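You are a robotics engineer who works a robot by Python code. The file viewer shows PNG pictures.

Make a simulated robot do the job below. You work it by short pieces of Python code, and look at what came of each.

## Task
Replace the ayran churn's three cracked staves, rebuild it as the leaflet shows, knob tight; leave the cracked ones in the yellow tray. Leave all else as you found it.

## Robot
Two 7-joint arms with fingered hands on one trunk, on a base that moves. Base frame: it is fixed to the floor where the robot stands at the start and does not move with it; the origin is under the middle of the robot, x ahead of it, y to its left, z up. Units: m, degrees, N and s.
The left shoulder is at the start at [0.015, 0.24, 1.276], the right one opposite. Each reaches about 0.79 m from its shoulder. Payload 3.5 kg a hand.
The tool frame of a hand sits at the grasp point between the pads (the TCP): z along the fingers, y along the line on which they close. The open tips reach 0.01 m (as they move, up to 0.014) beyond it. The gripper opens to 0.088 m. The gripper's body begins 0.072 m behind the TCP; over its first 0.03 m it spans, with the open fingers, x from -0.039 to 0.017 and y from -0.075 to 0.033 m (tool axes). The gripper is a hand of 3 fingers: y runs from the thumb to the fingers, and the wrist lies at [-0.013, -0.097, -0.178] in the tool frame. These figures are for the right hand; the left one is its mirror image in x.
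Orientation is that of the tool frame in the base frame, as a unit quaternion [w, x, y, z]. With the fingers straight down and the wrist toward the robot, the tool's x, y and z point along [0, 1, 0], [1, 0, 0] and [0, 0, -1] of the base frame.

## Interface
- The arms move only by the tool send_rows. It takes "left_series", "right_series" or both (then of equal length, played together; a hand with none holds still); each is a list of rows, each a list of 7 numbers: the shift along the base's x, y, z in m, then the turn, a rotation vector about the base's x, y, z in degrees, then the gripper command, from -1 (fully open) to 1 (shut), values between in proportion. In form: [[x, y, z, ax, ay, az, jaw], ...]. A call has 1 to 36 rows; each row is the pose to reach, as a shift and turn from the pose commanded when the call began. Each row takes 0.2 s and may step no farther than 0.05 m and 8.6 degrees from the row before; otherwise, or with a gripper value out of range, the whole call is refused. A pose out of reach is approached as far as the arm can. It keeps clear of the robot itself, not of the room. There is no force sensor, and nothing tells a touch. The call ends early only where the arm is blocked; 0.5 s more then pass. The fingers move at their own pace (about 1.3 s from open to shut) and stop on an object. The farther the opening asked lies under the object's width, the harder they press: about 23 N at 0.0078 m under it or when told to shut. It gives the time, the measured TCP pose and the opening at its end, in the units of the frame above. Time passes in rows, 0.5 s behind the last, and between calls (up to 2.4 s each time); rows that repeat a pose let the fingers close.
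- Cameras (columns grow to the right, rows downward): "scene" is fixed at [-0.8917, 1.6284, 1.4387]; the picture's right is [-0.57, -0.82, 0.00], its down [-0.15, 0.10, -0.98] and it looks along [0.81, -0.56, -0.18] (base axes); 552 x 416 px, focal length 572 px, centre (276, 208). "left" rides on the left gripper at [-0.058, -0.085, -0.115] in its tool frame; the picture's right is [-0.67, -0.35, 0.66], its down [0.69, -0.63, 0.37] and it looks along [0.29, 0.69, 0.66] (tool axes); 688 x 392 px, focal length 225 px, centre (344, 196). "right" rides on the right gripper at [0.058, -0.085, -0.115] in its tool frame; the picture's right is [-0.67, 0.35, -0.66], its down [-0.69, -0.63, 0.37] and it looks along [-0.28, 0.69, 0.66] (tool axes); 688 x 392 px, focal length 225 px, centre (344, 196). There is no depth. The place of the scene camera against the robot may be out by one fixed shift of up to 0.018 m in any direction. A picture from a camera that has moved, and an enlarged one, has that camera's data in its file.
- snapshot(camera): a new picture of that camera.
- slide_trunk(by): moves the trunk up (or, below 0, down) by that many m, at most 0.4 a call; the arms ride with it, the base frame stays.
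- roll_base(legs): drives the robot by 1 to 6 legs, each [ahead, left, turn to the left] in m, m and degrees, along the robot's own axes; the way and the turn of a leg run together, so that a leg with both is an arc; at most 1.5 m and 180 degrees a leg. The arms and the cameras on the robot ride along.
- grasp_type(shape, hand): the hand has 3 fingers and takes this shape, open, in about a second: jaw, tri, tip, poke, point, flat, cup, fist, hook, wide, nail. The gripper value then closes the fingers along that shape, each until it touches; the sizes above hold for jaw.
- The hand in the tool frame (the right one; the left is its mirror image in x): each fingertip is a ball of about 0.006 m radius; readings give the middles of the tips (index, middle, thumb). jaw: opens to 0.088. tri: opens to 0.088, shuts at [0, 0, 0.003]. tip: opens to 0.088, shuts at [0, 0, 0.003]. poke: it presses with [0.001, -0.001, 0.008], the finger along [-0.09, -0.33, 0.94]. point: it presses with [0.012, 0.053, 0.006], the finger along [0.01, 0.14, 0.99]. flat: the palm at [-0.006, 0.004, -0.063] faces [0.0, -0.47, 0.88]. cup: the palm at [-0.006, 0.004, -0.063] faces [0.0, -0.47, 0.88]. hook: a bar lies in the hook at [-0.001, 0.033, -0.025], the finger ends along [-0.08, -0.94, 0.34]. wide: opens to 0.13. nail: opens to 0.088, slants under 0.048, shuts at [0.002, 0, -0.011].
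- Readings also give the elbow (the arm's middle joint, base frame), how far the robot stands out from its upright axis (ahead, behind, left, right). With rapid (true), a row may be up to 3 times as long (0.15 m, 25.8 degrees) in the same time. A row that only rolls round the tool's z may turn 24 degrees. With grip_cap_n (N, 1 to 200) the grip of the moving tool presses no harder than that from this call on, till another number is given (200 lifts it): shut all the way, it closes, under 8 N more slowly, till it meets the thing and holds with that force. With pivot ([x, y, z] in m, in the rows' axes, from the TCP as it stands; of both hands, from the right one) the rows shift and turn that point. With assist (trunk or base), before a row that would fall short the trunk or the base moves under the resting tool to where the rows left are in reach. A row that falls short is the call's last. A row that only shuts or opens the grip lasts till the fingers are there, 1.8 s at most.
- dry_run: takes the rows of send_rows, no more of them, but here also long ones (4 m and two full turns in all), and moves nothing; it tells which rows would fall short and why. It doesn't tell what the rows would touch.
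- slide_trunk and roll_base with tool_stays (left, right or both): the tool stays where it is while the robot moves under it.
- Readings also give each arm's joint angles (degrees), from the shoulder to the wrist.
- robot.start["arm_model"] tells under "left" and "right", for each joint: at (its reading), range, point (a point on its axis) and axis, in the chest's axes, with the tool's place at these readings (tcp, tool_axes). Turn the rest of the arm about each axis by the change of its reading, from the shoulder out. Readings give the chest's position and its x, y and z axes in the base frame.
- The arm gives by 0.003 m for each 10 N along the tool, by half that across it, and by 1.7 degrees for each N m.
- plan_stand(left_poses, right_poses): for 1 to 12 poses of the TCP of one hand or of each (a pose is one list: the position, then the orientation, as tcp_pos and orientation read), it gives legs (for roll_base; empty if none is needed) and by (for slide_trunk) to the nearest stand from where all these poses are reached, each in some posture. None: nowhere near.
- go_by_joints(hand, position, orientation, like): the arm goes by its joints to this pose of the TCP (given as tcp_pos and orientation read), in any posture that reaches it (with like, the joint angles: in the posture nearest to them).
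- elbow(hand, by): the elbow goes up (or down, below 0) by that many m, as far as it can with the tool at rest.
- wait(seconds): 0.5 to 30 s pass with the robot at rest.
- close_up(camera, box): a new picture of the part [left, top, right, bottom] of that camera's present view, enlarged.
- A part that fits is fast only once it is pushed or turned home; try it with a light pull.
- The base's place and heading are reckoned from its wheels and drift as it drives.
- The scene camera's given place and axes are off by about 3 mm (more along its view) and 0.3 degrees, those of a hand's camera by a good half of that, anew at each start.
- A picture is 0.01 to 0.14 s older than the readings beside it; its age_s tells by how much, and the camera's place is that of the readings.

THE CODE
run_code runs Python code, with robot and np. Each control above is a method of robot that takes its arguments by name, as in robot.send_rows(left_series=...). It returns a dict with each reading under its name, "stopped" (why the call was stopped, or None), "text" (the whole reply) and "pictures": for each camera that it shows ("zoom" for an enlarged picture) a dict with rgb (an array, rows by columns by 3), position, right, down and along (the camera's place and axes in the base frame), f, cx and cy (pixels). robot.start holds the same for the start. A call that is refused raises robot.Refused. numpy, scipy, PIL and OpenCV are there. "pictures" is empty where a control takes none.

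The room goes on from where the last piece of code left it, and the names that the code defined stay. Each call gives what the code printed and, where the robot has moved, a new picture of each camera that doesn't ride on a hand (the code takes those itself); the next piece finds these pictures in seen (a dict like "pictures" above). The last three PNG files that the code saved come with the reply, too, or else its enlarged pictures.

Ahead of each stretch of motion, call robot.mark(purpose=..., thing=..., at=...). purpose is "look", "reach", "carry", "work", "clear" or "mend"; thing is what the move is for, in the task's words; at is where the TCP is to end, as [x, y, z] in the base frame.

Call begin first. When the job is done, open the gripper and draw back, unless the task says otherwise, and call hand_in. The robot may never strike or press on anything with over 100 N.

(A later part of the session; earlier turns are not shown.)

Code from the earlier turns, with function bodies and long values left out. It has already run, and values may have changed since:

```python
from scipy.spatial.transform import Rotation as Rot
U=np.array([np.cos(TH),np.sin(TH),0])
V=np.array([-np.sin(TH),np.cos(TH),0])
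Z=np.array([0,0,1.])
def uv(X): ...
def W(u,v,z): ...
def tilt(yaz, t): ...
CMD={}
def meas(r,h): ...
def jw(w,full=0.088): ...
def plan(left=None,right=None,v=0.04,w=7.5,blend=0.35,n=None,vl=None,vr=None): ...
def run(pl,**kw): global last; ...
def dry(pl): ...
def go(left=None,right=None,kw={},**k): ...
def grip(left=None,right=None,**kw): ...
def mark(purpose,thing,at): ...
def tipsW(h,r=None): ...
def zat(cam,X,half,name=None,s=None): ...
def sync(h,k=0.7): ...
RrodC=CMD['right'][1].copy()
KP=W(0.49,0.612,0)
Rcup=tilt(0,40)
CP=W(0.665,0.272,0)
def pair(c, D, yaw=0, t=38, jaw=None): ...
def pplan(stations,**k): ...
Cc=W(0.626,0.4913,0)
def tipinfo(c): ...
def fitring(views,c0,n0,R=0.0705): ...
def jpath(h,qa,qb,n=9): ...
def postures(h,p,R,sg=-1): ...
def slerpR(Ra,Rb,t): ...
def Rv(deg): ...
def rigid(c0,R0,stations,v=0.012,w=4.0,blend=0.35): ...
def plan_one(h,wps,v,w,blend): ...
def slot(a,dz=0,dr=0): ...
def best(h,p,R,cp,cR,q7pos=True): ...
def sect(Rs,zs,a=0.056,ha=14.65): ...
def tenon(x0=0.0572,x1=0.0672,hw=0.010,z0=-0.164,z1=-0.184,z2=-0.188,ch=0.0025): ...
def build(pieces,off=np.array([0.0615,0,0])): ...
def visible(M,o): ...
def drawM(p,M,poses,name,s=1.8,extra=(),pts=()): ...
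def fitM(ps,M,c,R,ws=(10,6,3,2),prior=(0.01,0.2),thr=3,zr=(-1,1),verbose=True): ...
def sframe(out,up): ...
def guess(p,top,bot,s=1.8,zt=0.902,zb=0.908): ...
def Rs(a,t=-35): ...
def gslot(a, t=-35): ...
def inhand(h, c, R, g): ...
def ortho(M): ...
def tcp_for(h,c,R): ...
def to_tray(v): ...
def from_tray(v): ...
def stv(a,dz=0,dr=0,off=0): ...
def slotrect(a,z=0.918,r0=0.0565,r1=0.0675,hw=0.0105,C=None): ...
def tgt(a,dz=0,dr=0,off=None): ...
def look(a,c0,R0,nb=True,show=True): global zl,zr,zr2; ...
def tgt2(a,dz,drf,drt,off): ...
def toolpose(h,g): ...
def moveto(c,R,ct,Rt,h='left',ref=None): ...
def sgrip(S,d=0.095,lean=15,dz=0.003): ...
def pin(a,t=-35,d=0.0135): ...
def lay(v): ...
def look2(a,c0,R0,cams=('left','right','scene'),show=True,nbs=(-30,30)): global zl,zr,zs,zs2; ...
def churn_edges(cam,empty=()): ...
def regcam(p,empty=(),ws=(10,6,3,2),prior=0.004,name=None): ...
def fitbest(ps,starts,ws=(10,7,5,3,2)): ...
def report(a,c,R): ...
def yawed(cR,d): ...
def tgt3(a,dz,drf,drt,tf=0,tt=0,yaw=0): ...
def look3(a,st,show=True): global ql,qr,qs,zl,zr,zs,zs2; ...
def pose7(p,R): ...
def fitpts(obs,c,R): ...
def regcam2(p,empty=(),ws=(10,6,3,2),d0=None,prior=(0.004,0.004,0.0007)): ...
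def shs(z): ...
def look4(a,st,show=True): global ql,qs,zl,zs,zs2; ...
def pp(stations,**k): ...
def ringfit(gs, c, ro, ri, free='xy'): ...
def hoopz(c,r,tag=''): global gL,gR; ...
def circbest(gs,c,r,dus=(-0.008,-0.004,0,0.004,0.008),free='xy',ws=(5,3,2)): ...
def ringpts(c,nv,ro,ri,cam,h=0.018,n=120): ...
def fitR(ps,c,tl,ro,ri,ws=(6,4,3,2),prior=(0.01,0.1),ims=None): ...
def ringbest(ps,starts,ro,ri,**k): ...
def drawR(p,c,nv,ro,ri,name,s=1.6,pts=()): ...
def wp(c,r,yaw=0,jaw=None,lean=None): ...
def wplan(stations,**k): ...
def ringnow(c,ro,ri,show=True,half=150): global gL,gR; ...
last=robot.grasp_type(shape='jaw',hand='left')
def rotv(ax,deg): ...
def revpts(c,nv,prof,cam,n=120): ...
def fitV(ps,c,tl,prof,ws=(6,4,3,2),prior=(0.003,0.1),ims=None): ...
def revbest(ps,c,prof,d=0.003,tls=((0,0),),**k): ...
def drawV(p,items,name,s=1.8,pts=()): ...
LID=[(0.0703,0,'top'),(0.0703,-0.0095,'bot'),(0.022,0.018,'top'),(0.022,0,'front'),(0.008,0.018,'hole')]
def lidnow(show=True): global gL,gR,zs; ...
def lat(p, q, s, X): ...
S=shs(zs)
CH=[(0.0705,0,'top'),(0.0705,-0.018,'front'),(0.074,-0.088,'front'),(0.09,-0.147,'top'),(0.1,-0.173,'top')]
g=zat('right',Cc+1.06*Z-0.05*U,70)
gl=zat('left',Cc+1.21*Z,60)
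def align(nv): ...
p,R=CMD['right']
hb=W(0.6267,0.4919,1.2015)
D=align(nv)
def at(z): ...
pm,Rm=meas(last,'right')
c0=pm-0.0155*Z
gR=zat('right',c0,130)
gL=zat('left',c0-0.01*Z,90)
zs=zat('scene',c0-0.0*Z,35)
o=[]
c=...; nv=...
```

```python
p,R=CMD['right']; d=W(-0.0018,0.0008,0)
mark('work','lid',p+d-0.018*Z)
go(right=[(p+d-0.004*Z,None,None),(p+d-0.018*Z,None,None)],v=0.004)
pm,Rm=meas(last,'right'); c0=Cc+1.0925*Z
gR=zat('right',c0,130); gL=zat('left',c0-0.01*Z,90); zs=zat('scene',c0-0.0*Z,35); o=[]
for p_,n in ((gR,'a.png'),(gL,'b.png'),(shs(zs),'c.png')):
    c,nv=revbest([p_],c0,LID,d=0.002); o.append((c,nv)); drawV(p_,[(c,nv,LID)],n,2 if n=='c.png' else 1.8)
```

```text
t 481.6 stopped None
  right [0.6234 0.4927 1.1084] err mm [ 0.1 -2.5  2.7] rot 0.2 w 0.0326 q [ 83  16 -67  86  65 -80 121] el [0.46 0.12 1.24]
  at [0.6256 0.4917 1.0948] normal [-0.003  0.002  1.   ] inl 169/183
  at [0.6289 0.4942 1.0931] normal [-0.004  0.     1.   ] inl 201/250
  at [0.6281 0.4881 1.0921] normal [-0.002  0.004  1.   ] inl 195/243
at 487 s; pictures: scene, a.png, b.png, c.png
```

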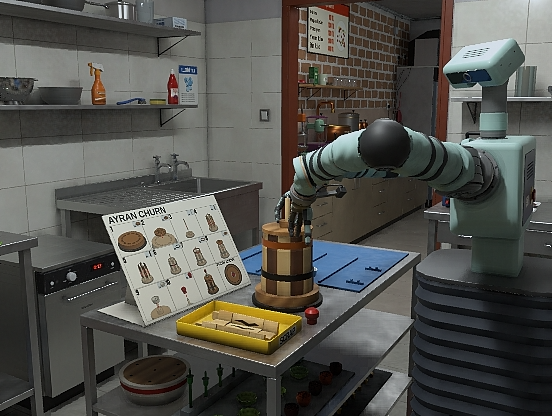

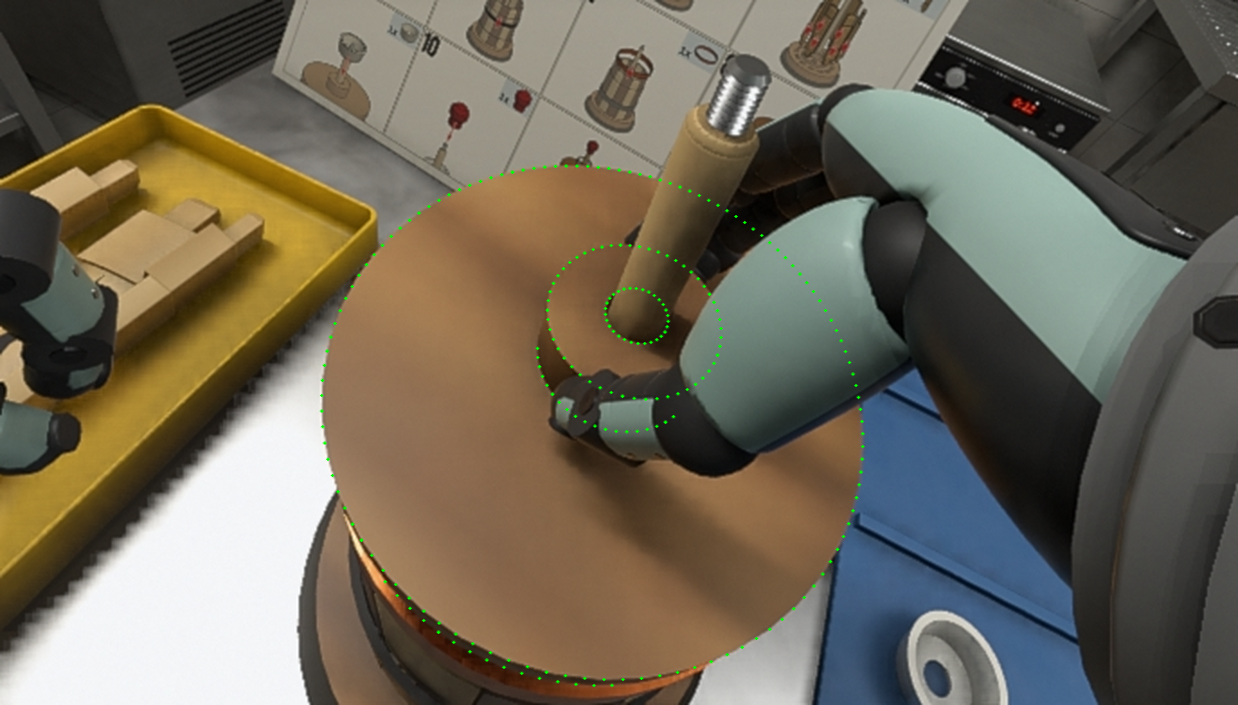

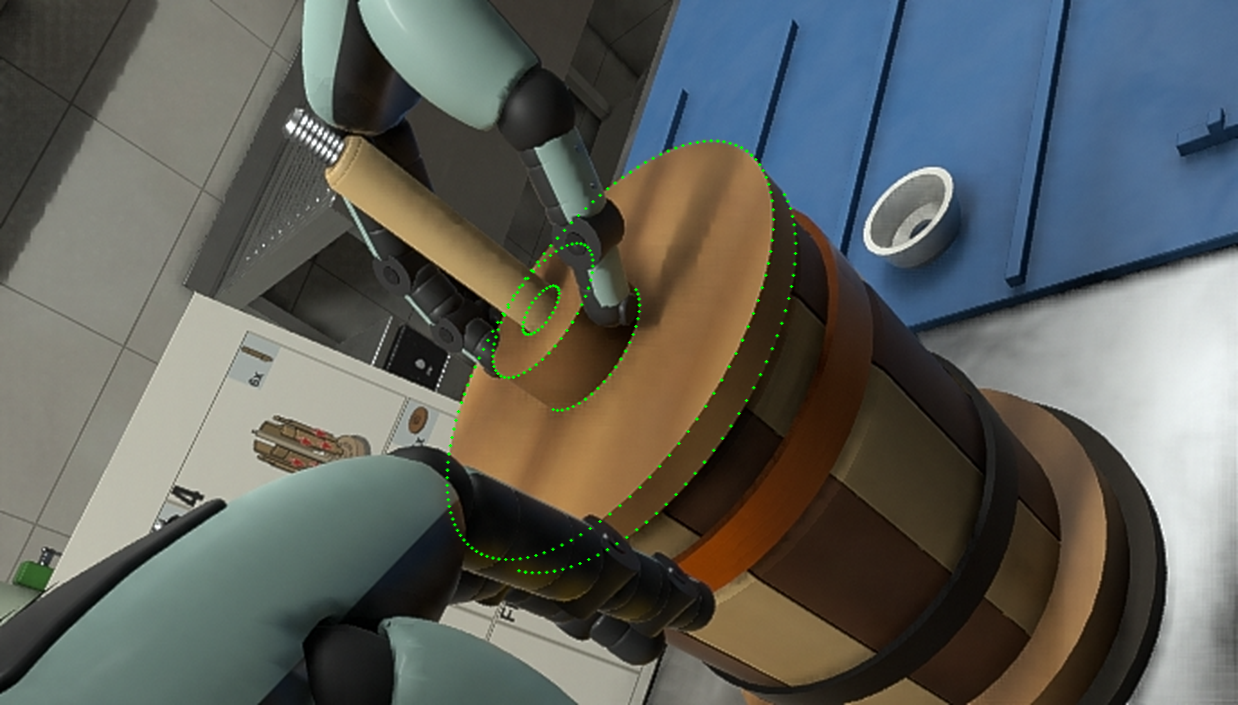

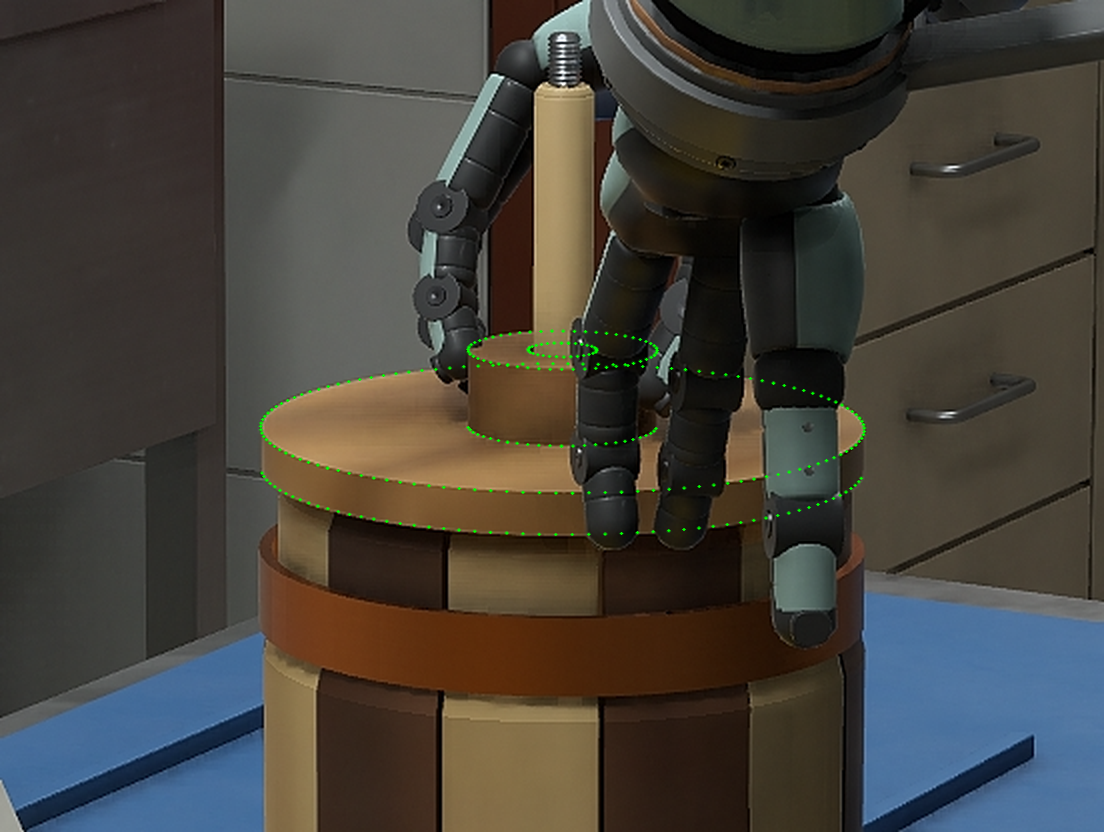

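```python
p,R=CMD['right']; pm,Rm=meas(last,'right')
mark('clear','lid',p+0.004*Z)
run({'right':[(p+0.0025*Z,R,jw(0.066))]})
CMD['right']=(CMD['right'][0]+W(0,-0.002,0),CMD['right'][1]); p=CMD['right'][0]
pl=plan(right=[(p+0.01*Z-0.03*V,None,None),(W(0.635,0.36,1.125),Rcup,jw(0.07)),(CP+0.98*Z-0.012*V,None,None),(CP+0.935*Z-0.003*V,None,None)],v=[0.015,0.035,0.04,0.025]); r=dry(pl)
assert 'every row' in r['text']
mark('reach','cup',CP+0.904*Z); run(pl)
CUP=[(0.0272,0,'top'),(0.0232,0,'hole'),(0.0217,-0.022,'front')]
gR=zat('right',CP+0.905*Z,70); gL=zat('left',CP+0.905*Z,30); zs=zat('scene',Cc+1.10*Z,35,'c.png')
c,nv=revbest([gR],CP+0.9095*Z,CUP,prior=(0.003,0.01)); drawV(gR,[(c,nv,CUP)],'a.png',pts=tipsW('right'))
c2,nv2=revbest([gL],CP+0.9095*Z,CUP,prior=(0.003,0.01)); drawV(gL,[(c2,nv2,CUP)],'b.png',pts=tipsW('right'))
```

```text
t 488.2 stopped None
  right [0.6232 0.4927 1.1089] err mm [-0.1 -2.5  0.7] rot 0.2 w 0.0395 q [ 83  16 -67  86  65 -80 121] el [0.46 0.12 1.24]
dry 13 every row is in reach
right fingertips at the last pose, as now bent (base frame): [[0.514, 0.554, 0.935], [0.52, 0.543, 0.926], [0.445, 0.515, 0.933]]
t 492.3 stopped None
  right [0.6664 0.2678 0.9347] err mm [ 1.4 -1.2 -0.3] rot 0.3 w 0.0705 q [ 50  42 -64  87  53 -33  86] el [ 0.37 -0.06  1.13]
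  at [0.6632 0.275  0.9102] normal [-0.002  0.004  1.   ] inl 83/99
  at [0.6692 0.2716 0.9077] normal [-0.005  0.002  1.   ] inl 134/146
at 498 s; pictures: scene, c.png, a.png, b.png
```

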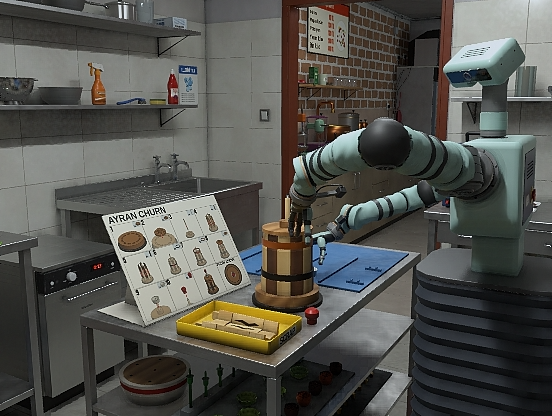

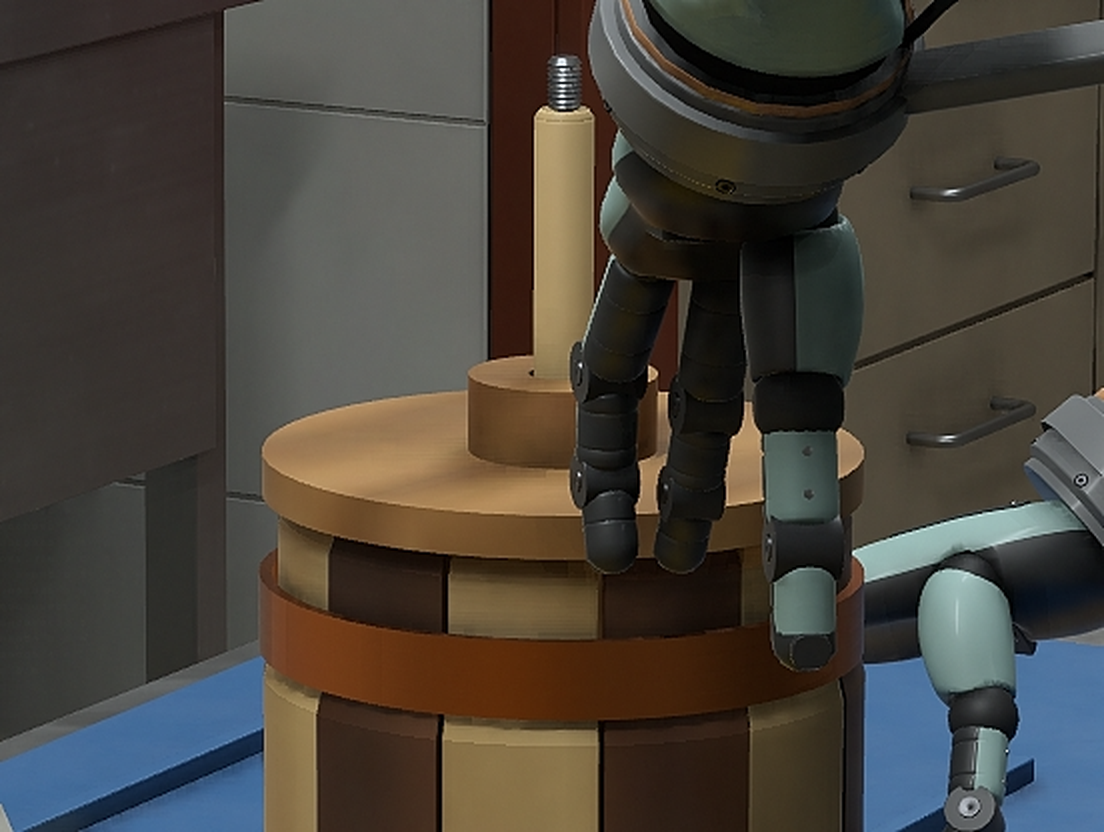

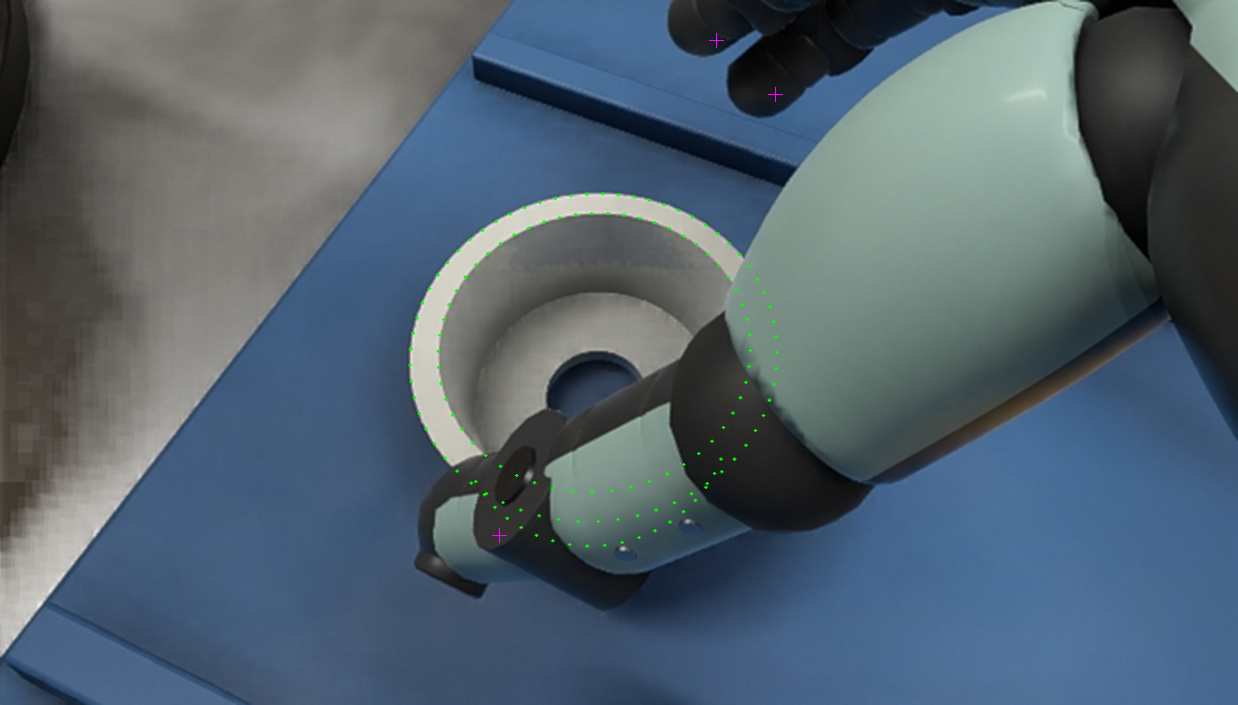

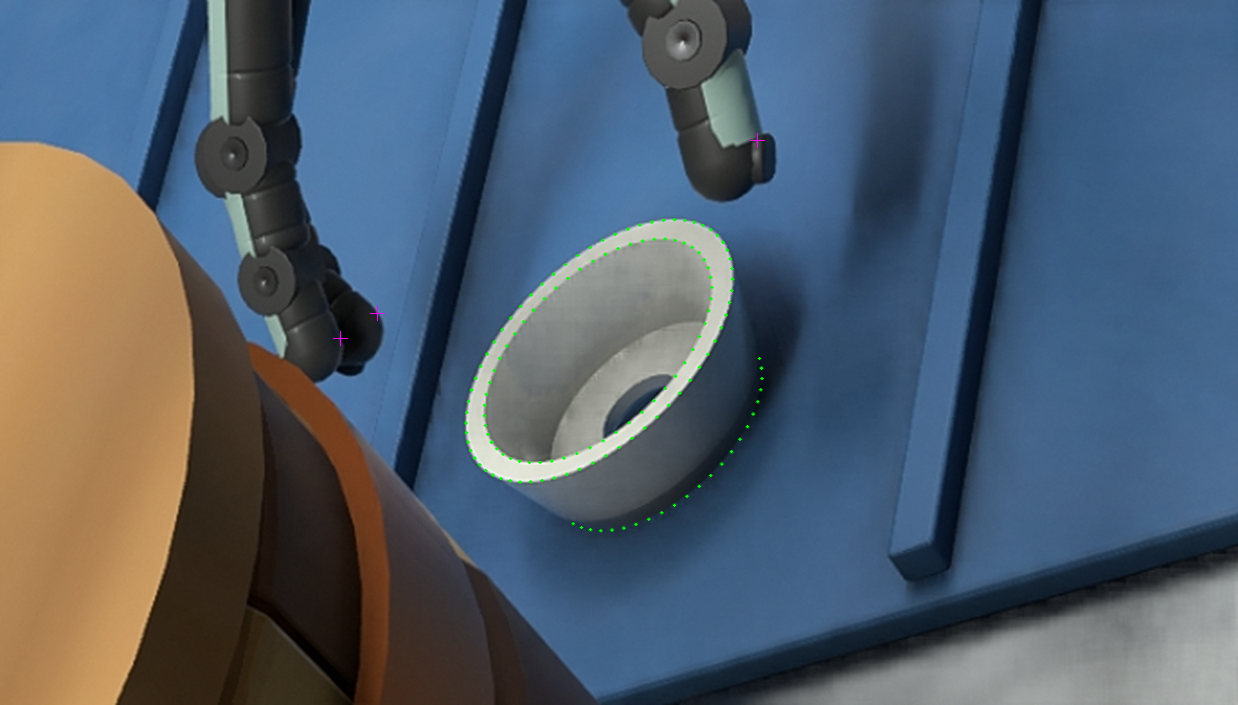

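```python
sync('right',0.7)
pg=W(0.6635,0.2725,0.9042)
mark('reach','cup',pg)
go(right=[(pg+0.012*Z,Rcup,jw(0.068)),(pg,Rcup,jw(0.064))],v=[0.012,0.007])
grip(right=1.0,grip_cap_n=14)
print(last['right_fingertips'],[uv(t) for t in tipsW('right')])
mark('carry','cup',pg+0.05*Z)
go(right=[(pg+0.05*Z,None,None)],v=0.014)
pm,Rm=meas(last,'right')
gR=zat('right',pm,70); gL=zat('left',pm,30)
CUP=[(0.0272,0,'top'),(0.0232,0,'hole'),(0.021,-0.021,'front')]
c,nv=revbest([gR],pm+0.0055*Z,CUP); drawV(gR,[(c,nv,CUP)],'a.png',pts=tipsW('right')); print(uv(c-pm))
c2,nv2=revbest([gL],pm+0.005*Z+0.005*U,CUP); drawV(gL,[(c2,nv2,CUP)],'b.png',pts=tipsW('right'))
```

```text
t 499.7 stopped None
  right [0.6624 0.2732 0.905 ] err mm [-1.1  0.7  0.8] rot 0.3 w 0.0647 q [ 47  39 -64  83  50 -30  84] el [ 0.37 -0.05  1.12]
t 501.5 stopped None
  right [0.6624 0.2733 0.905 ] err mm [-1.1  0.8  0.8] rot 0.3 w 0.0446 q [ 47  39 -64  83  50 -30  84] el [ 0.37 -0.05  1.12]
[[0.0049, 0.028, 0.0031], [-0.0096, 0.0272, 0.0029], [-0.0007, -0.0298, 0.0027]] [array([0.6903, 0.2791, 0.9057]), array([0.6895, 0.2678, 0.8965]), array([0.6325, 0.2744, 0.9026])]
t 503.4 stopped None
  right [0.6624 0.272  0.9536] err mm [-1.1 -0.5 -0.6] rot 0.3 w 0.0423 q [ 50  43 -62  90  54 -37  88] el [ 0.37 -0.06  1.13]
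  at [0.6628 0.2736 0.9616] normal [ 0.002 -0.037  0.999] inl 88/99
[0.0003 0.0016 0.008 ]
  at [0.6651 0.2748 0.9615] normal [-0.004 -0.049  0.999] inl 107/142
at 507 s; pictures: scene, a.png, b.png
```

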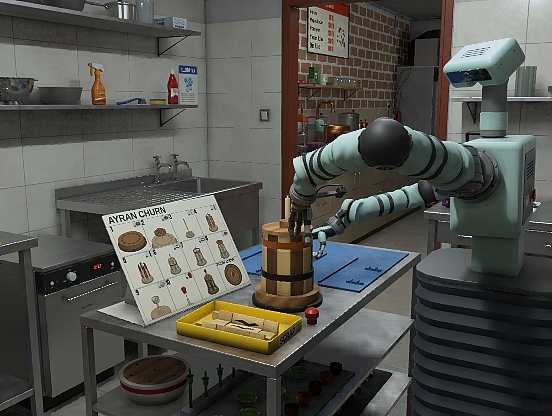

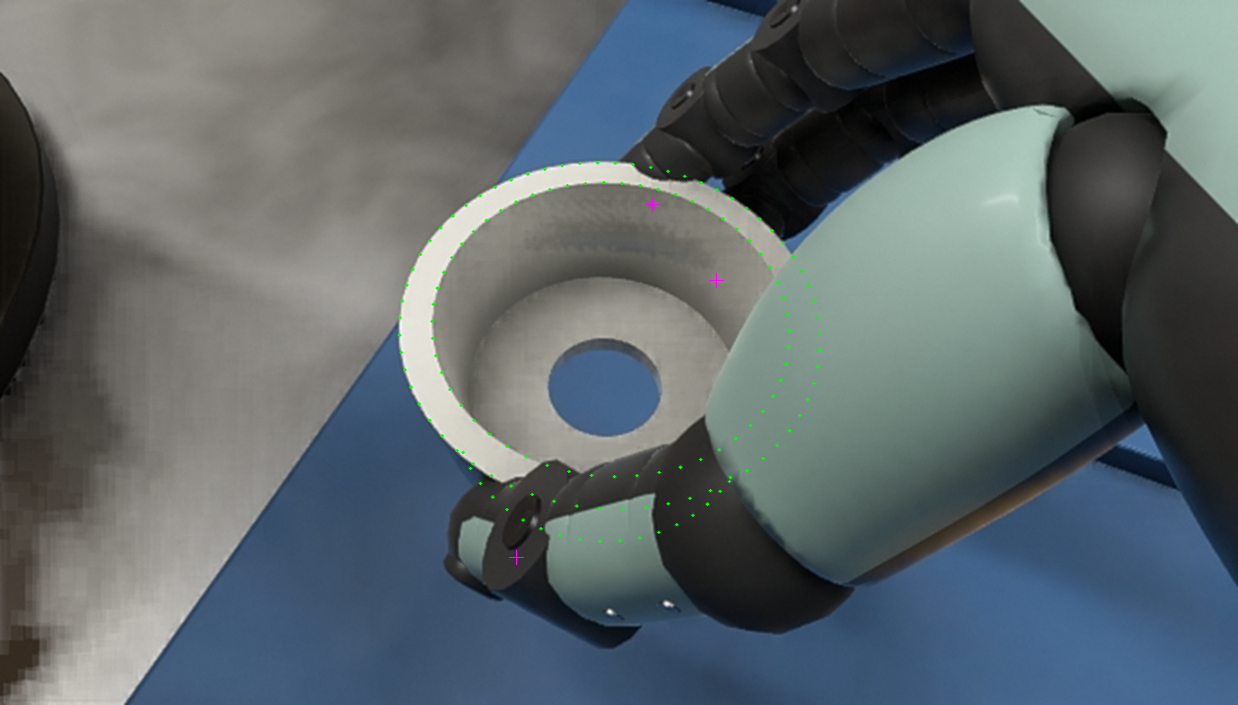

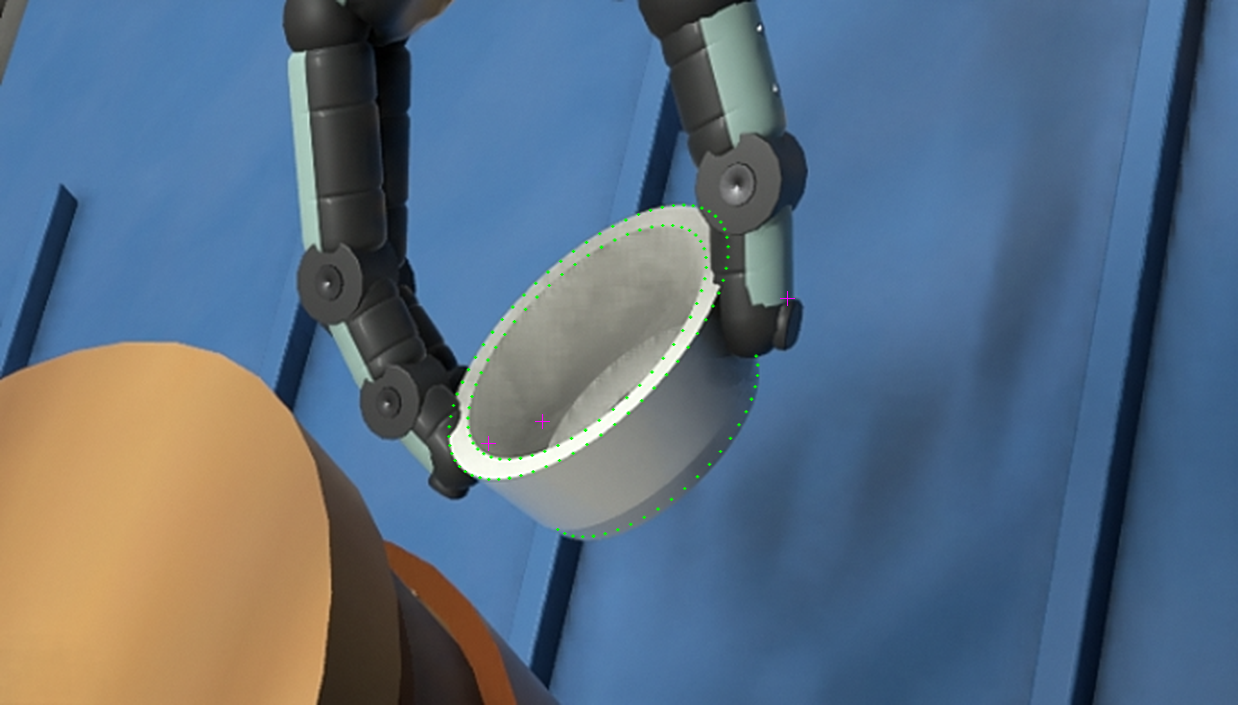

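```python
sync('right',0.5)
Rc3=rotv(U,-2.8)@CMD['right'][1]
pl=plan(right=[(W(0.657,0.305,1.10),Rc3,None),(W(0.642,0.39,1.218),None,None),(W(0.6257,0.4915,1.212),None,None)],v=[0.035,0.035,0.022]); r=dry(pl)
assert 'every row' in r['text']
mark('carry','cup',pl['right'][-1][0]); run(pl)
pm,Rm=meas(last,'right'); c0=pm+0.008*Z
gR=zat('right',pm-0.01*Z,70); gL=zat('left',pm-0.015*Z,45); zs=zat('scene',pm-0.015*Z,20); o=[]
for p_,n in ((gR,'a.png'),(gL,'b.png'),(shs(zs),'c.png')):
    c,nv=revbest([p_],c0,CUP,d=0.002); o.append((c,nv)); drawV(p_,[(c,nv,CUP)],n,2 if n=='c.png' else 1.8)
```

```text
dry 15 every row is in reach
right fingertips at the last pose, as now bent (base frame): [[0.371, 0.732, 1.213], [0.374, 0.72, 1.204], [0.321, 0.704, 1.21]]
t 513.4 stopped None
  right [0.6259 0.4925 1.2114] err mm [ 0.2  1.  -0.6] rot 0.4 w 0.041 q [ 90  22 -62  89  74 -77 123] el [0.46 0.1  1.29]
  at [0.6264 0.4934 1.2197] normal [ 0.003 -0.046  0.999] inl 87/97
  at [0.633  0.4889 1.2197] normal [-0.026 -0.001  1.   ] inl 68/93
  at [0.5924 0.5521 1.2268] normal [-0.001 -0.018  1.   ] inl 102/116
at 518 s; pictures: scene, a.png, b.png, c.png
```

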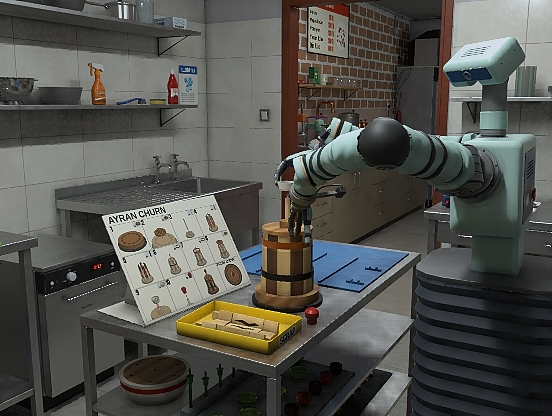

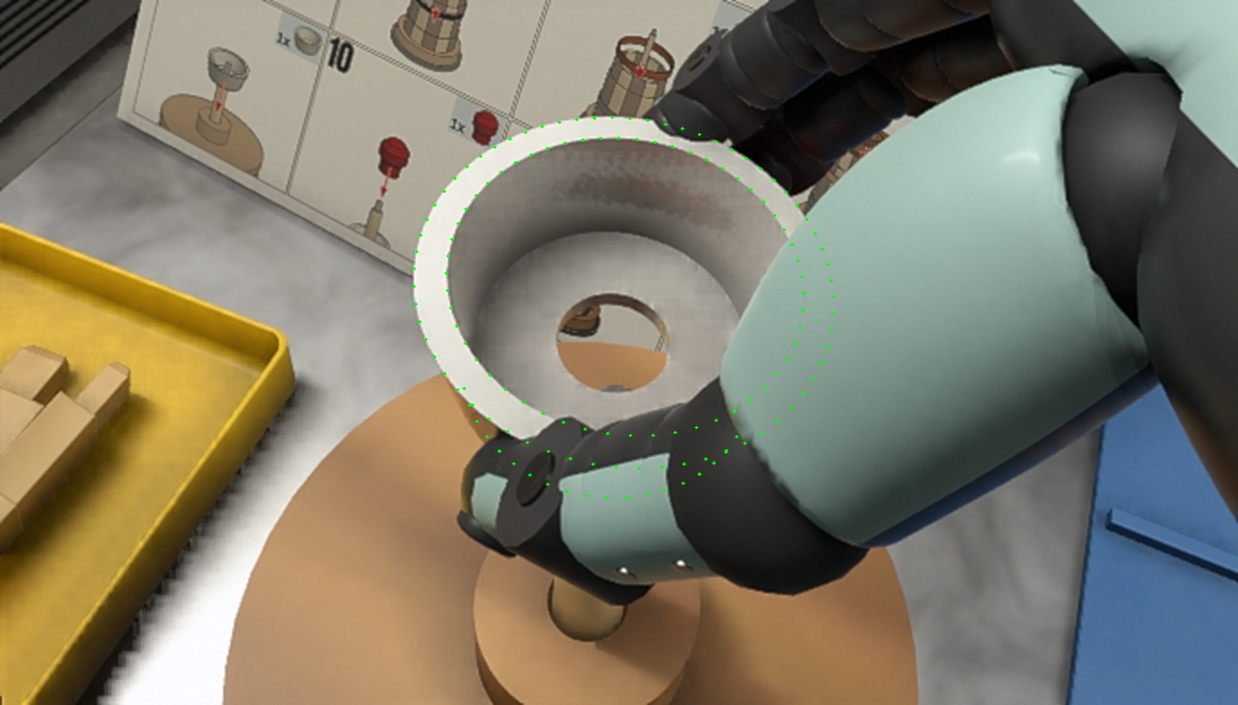

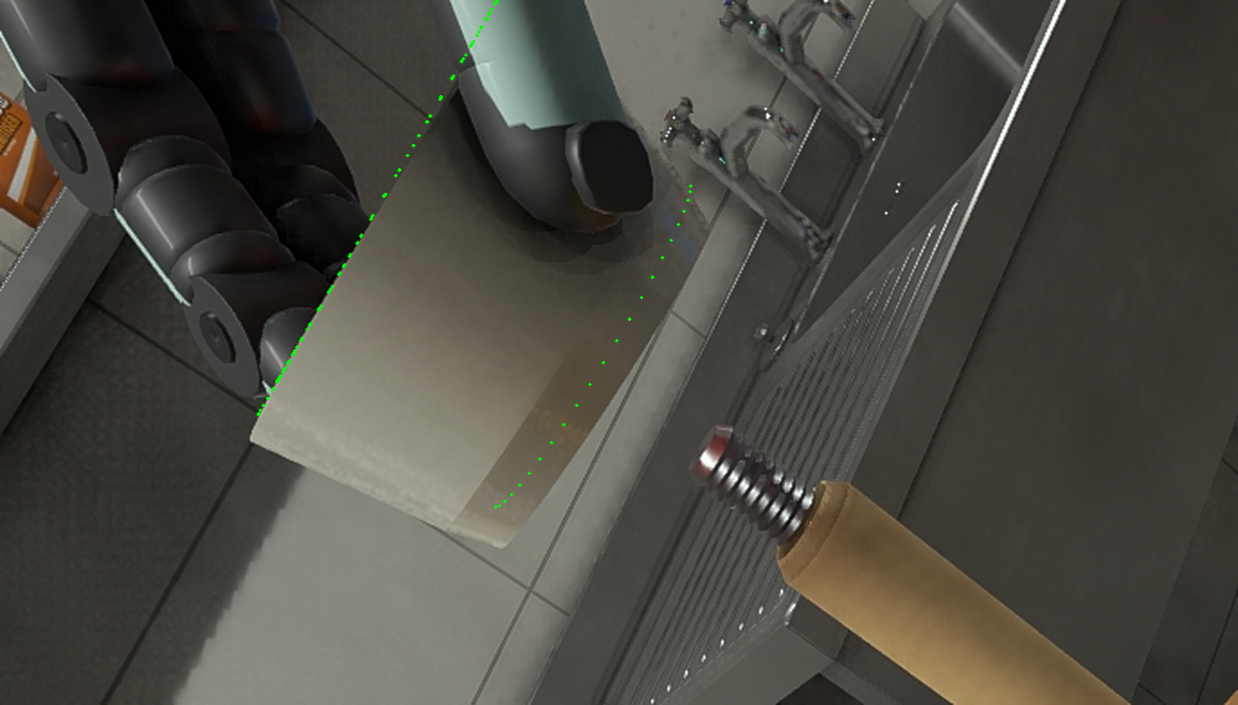

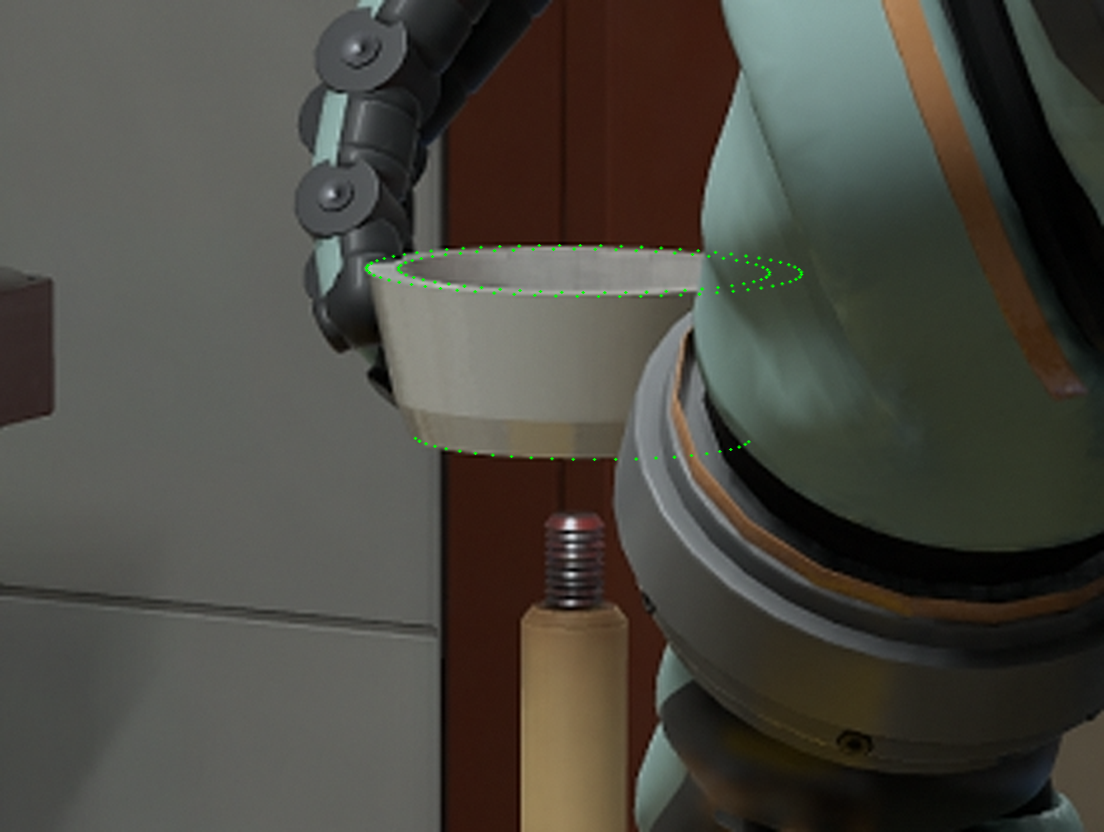

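```python
p,R=CMD['right']; hb=W(0.626,0.492,1.1975); nv=W(0,-0.04,1.0); nv/=np.linalg.norm(nv); D=align(nv)
def at(z): return W(0.626,0.4915,z)+D@(p-hb)
mark('carry','cup',at(1.111))
go(right=[(at(1.189),D@R,None),(at(1.163),None,None),(at(1.12),None,None),(at(1.1095),None,None)],v=[0.005,0.006,0.014,0.005])
pm,Rm=meas(last,'right'); c0=Cc+1.133*Z
gR=zat('right',c0+0.01*Z,90); gL=zat('left',c0,55); zs=zat('scene',c0,25); o=[]
for p_,n in ((gR,'a.png'),(gL,'b.png'),(shs(zs),'c.png')):
    c,nv=revbest([p_],c0,CUP,d=0.002); o.append((c,nv)); drawV(p_,[(c,nv,CUP)],n,2 if n=='c.png' else 1.8)
```

```text
t 522.0 stopped None
  right [0.6246 0.4912 1.1261] err mm [-1.1 -0.3  2.1] rot 0.5 w 0.0401 q [ 82  20 -66  88  63 -73 123] el [0.46 0.1  1.24]
  at [0.6272 0.4959 1.1306] normal [-0.047  0.024  0.999] inl 81/93
  at [0.6244 0.4947 1.1342] normal [-0.02  -0.048  0.999] inl 73/109
  at [0.5908 0.555  1.1457] normal [-0.017 -0.022  1.   ] inl 95/124
at 527 s; pictures: scene, a.png, b.png, c.png
```

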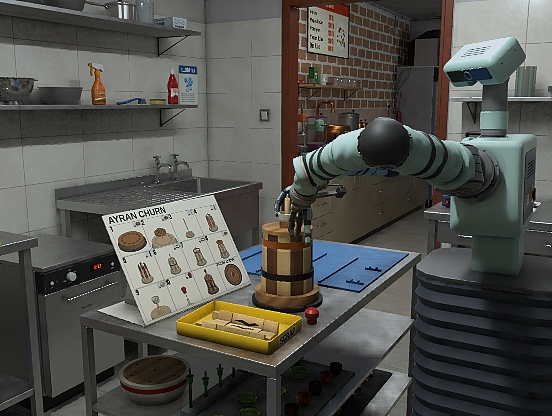

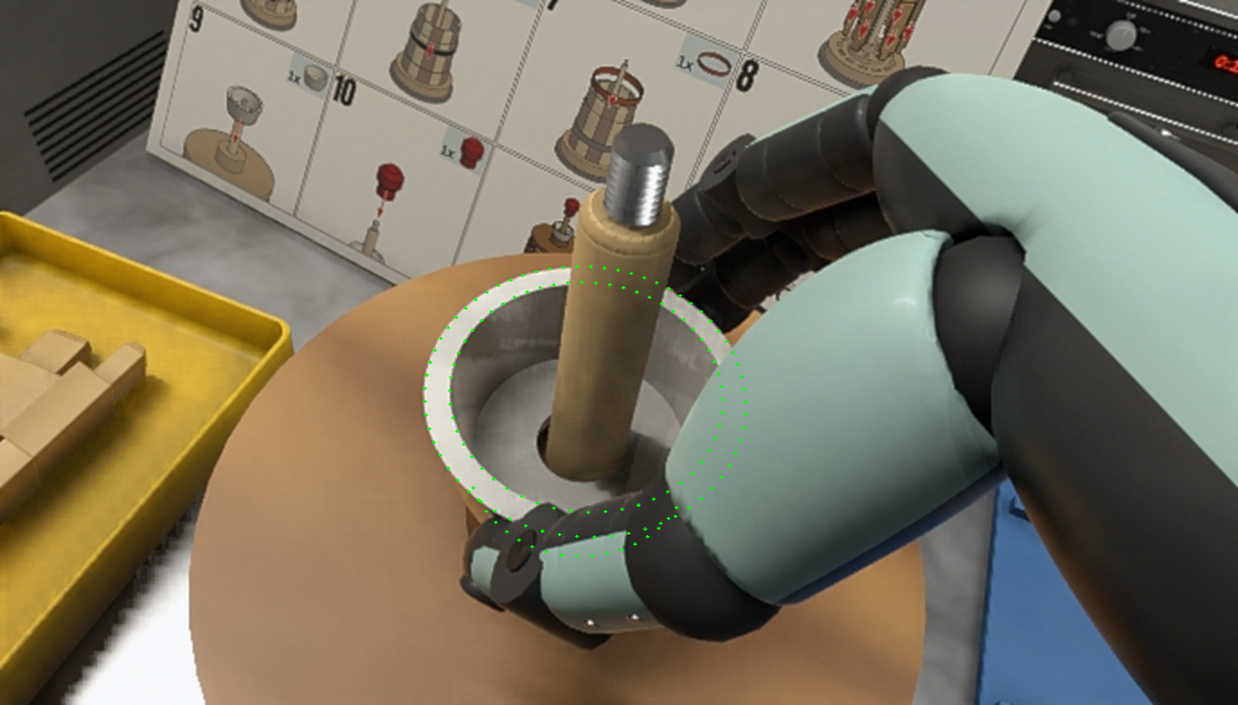

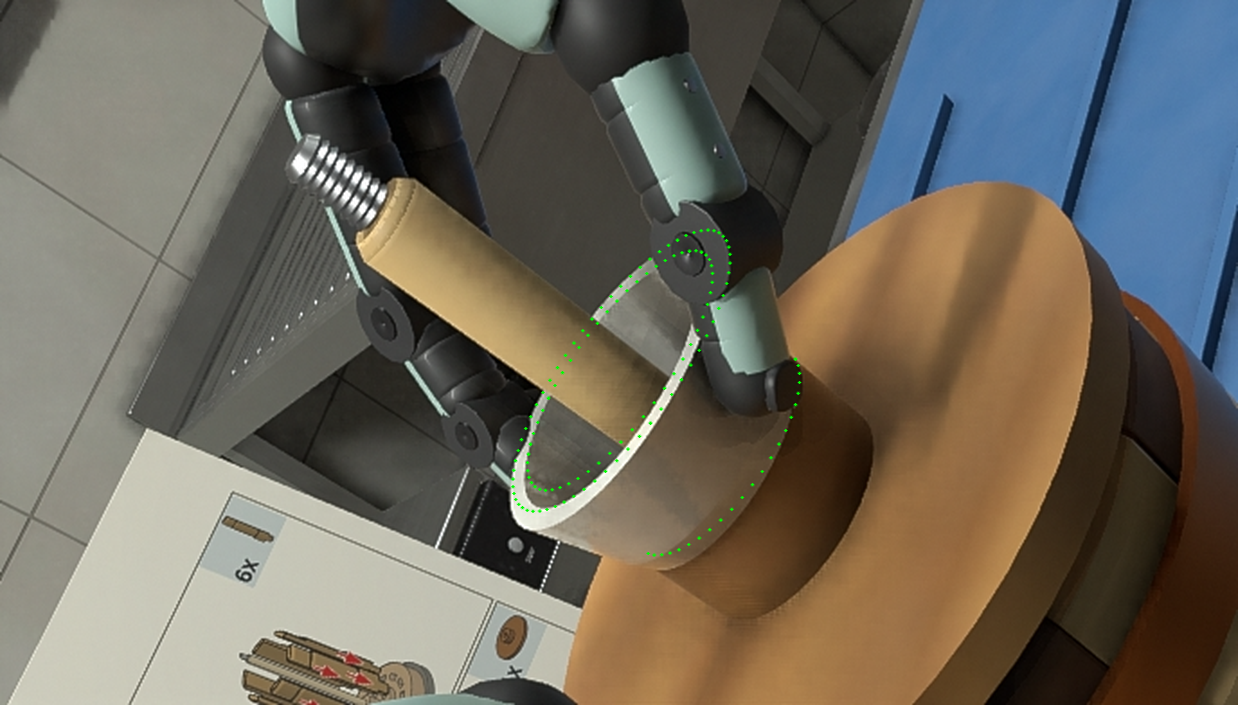

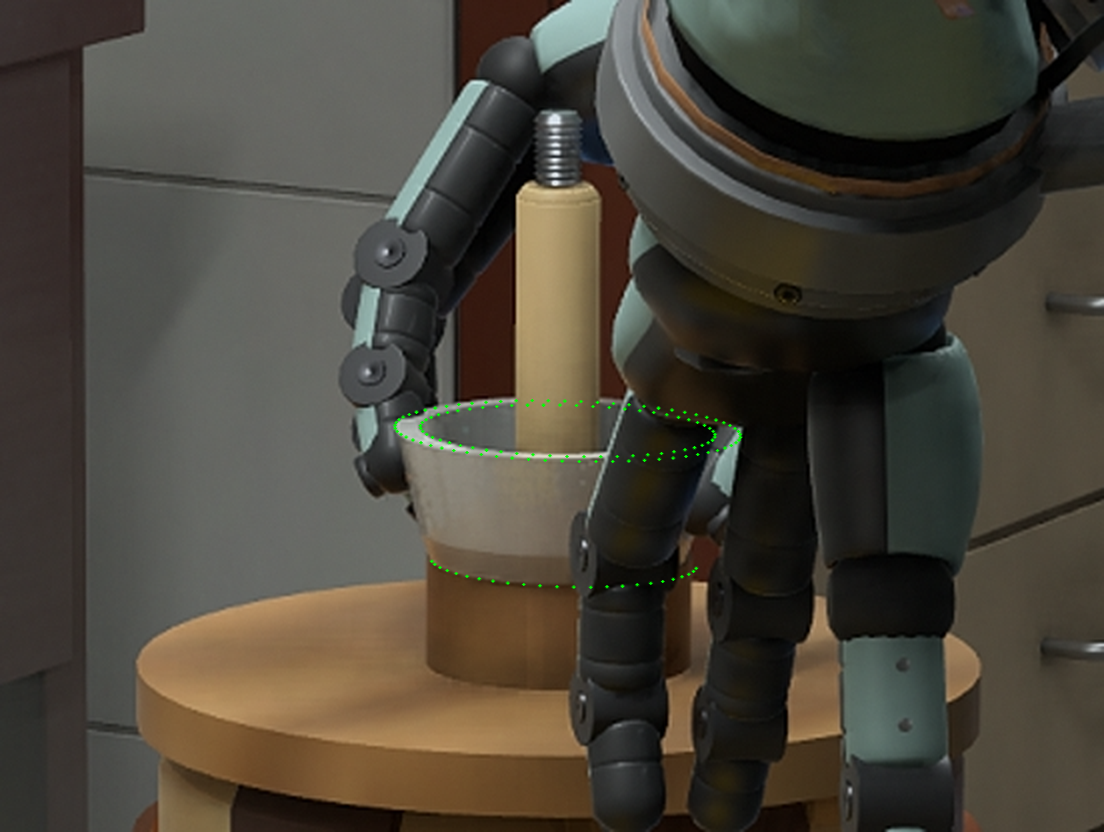

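```python
mark('clear','cup',CMD['right'][0])
grip(right=jw(0.074))
p,R=CMD['right']; sync('left',0.6)
prod2=W(0.626,0.489,1.1537)
Rr=[(p+0.012*Z,R,None),(prod2-0.004*Z,tilt(-3,55),None),(prod2,RrodC,jw(0.05))]
L=[(KP+1.0*Z+0.005*U,tilt(-45,0),jw(0.07)),(KP+0.935*Z,tilt(-45,0),jw(0.06))]
pl=plan(left=L,right=Rr,vl=[0.03,0.022],vr=0.006); r=dry(pl)
# whole knob way, as a check
Lk=L+[(KP+0.9063*Z,None,None),(KP+1.13*Z+0.02*V,tilt(-25,0),None),(W(0.605,0.52,1.245),tilt(45,0),None),(W(0.626,0.4913,1.225),tilt(72,0),None),(W(0.626,0.4913,1.205),tilt(72,0),None),(W(0.626,0.4913,1.205),tilt(-18,0),None),(W(0.626,0.4913,1.205),tilt(-108,0),None)]
dry(plan(left=Lk))
assert 'every row' in r['text']
mark('reach','knob',KP+0.9063*Z); run(pl)
gL=zat('left',KP+0.9*Z,60,'a.png'); gR=zat('right',Cc+1.15*Z,90,'b.png'); zs=zat('scene',KP+0.915*Z,20,'c.png')
```

```text
t 529.1 stopped None
  right [0.6247 0.4923 1.1244] err mm [-1.   0.7  0.4] rot 0.5 w 0.0752 q [ 82  19 -67  88  63 -73 123] el [0.46 0.1  1.24]
dry 10 every row is in reach
left fingertips at the last pose, as now bent (base frame): [[0.216, 0.744, 0.931], [0.225, 0.757, 0.931], [0.127, 0.78, 0.933]]
right fingertips at the last pose, as now bent (base frame): [[0.39, 0.729, 1.159], [0.391, 0.728, 1.145], [0.307, 0.703, 1.155]]
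dry 49 every row is in reach
left fingertips at the last pose, as now bent (base frame): [[0.351, 0.668, 1.201], [0.366, 0.666, 1.201], [0.343, 0.764, 1.203]]
t 533.9 stopped None
  left [0.4887 0.6134 0.9338] err mm [-1.3  1.4 -1.2] rot 0.3 w 0.0606 q [ 55  88 -88 122  63 -22  25] el [0.27 0.85 1.28]
  right [0.6248 0.4903 1.1538] err mm [-1.2  1.3  0.1] rot 0.5 w 0.0497 q [ 49  14 -50  98   7 -44 146] el [0.39 0.08 1.09]
at 534 s; pictures: scene, a.png, b.png, c.png
```

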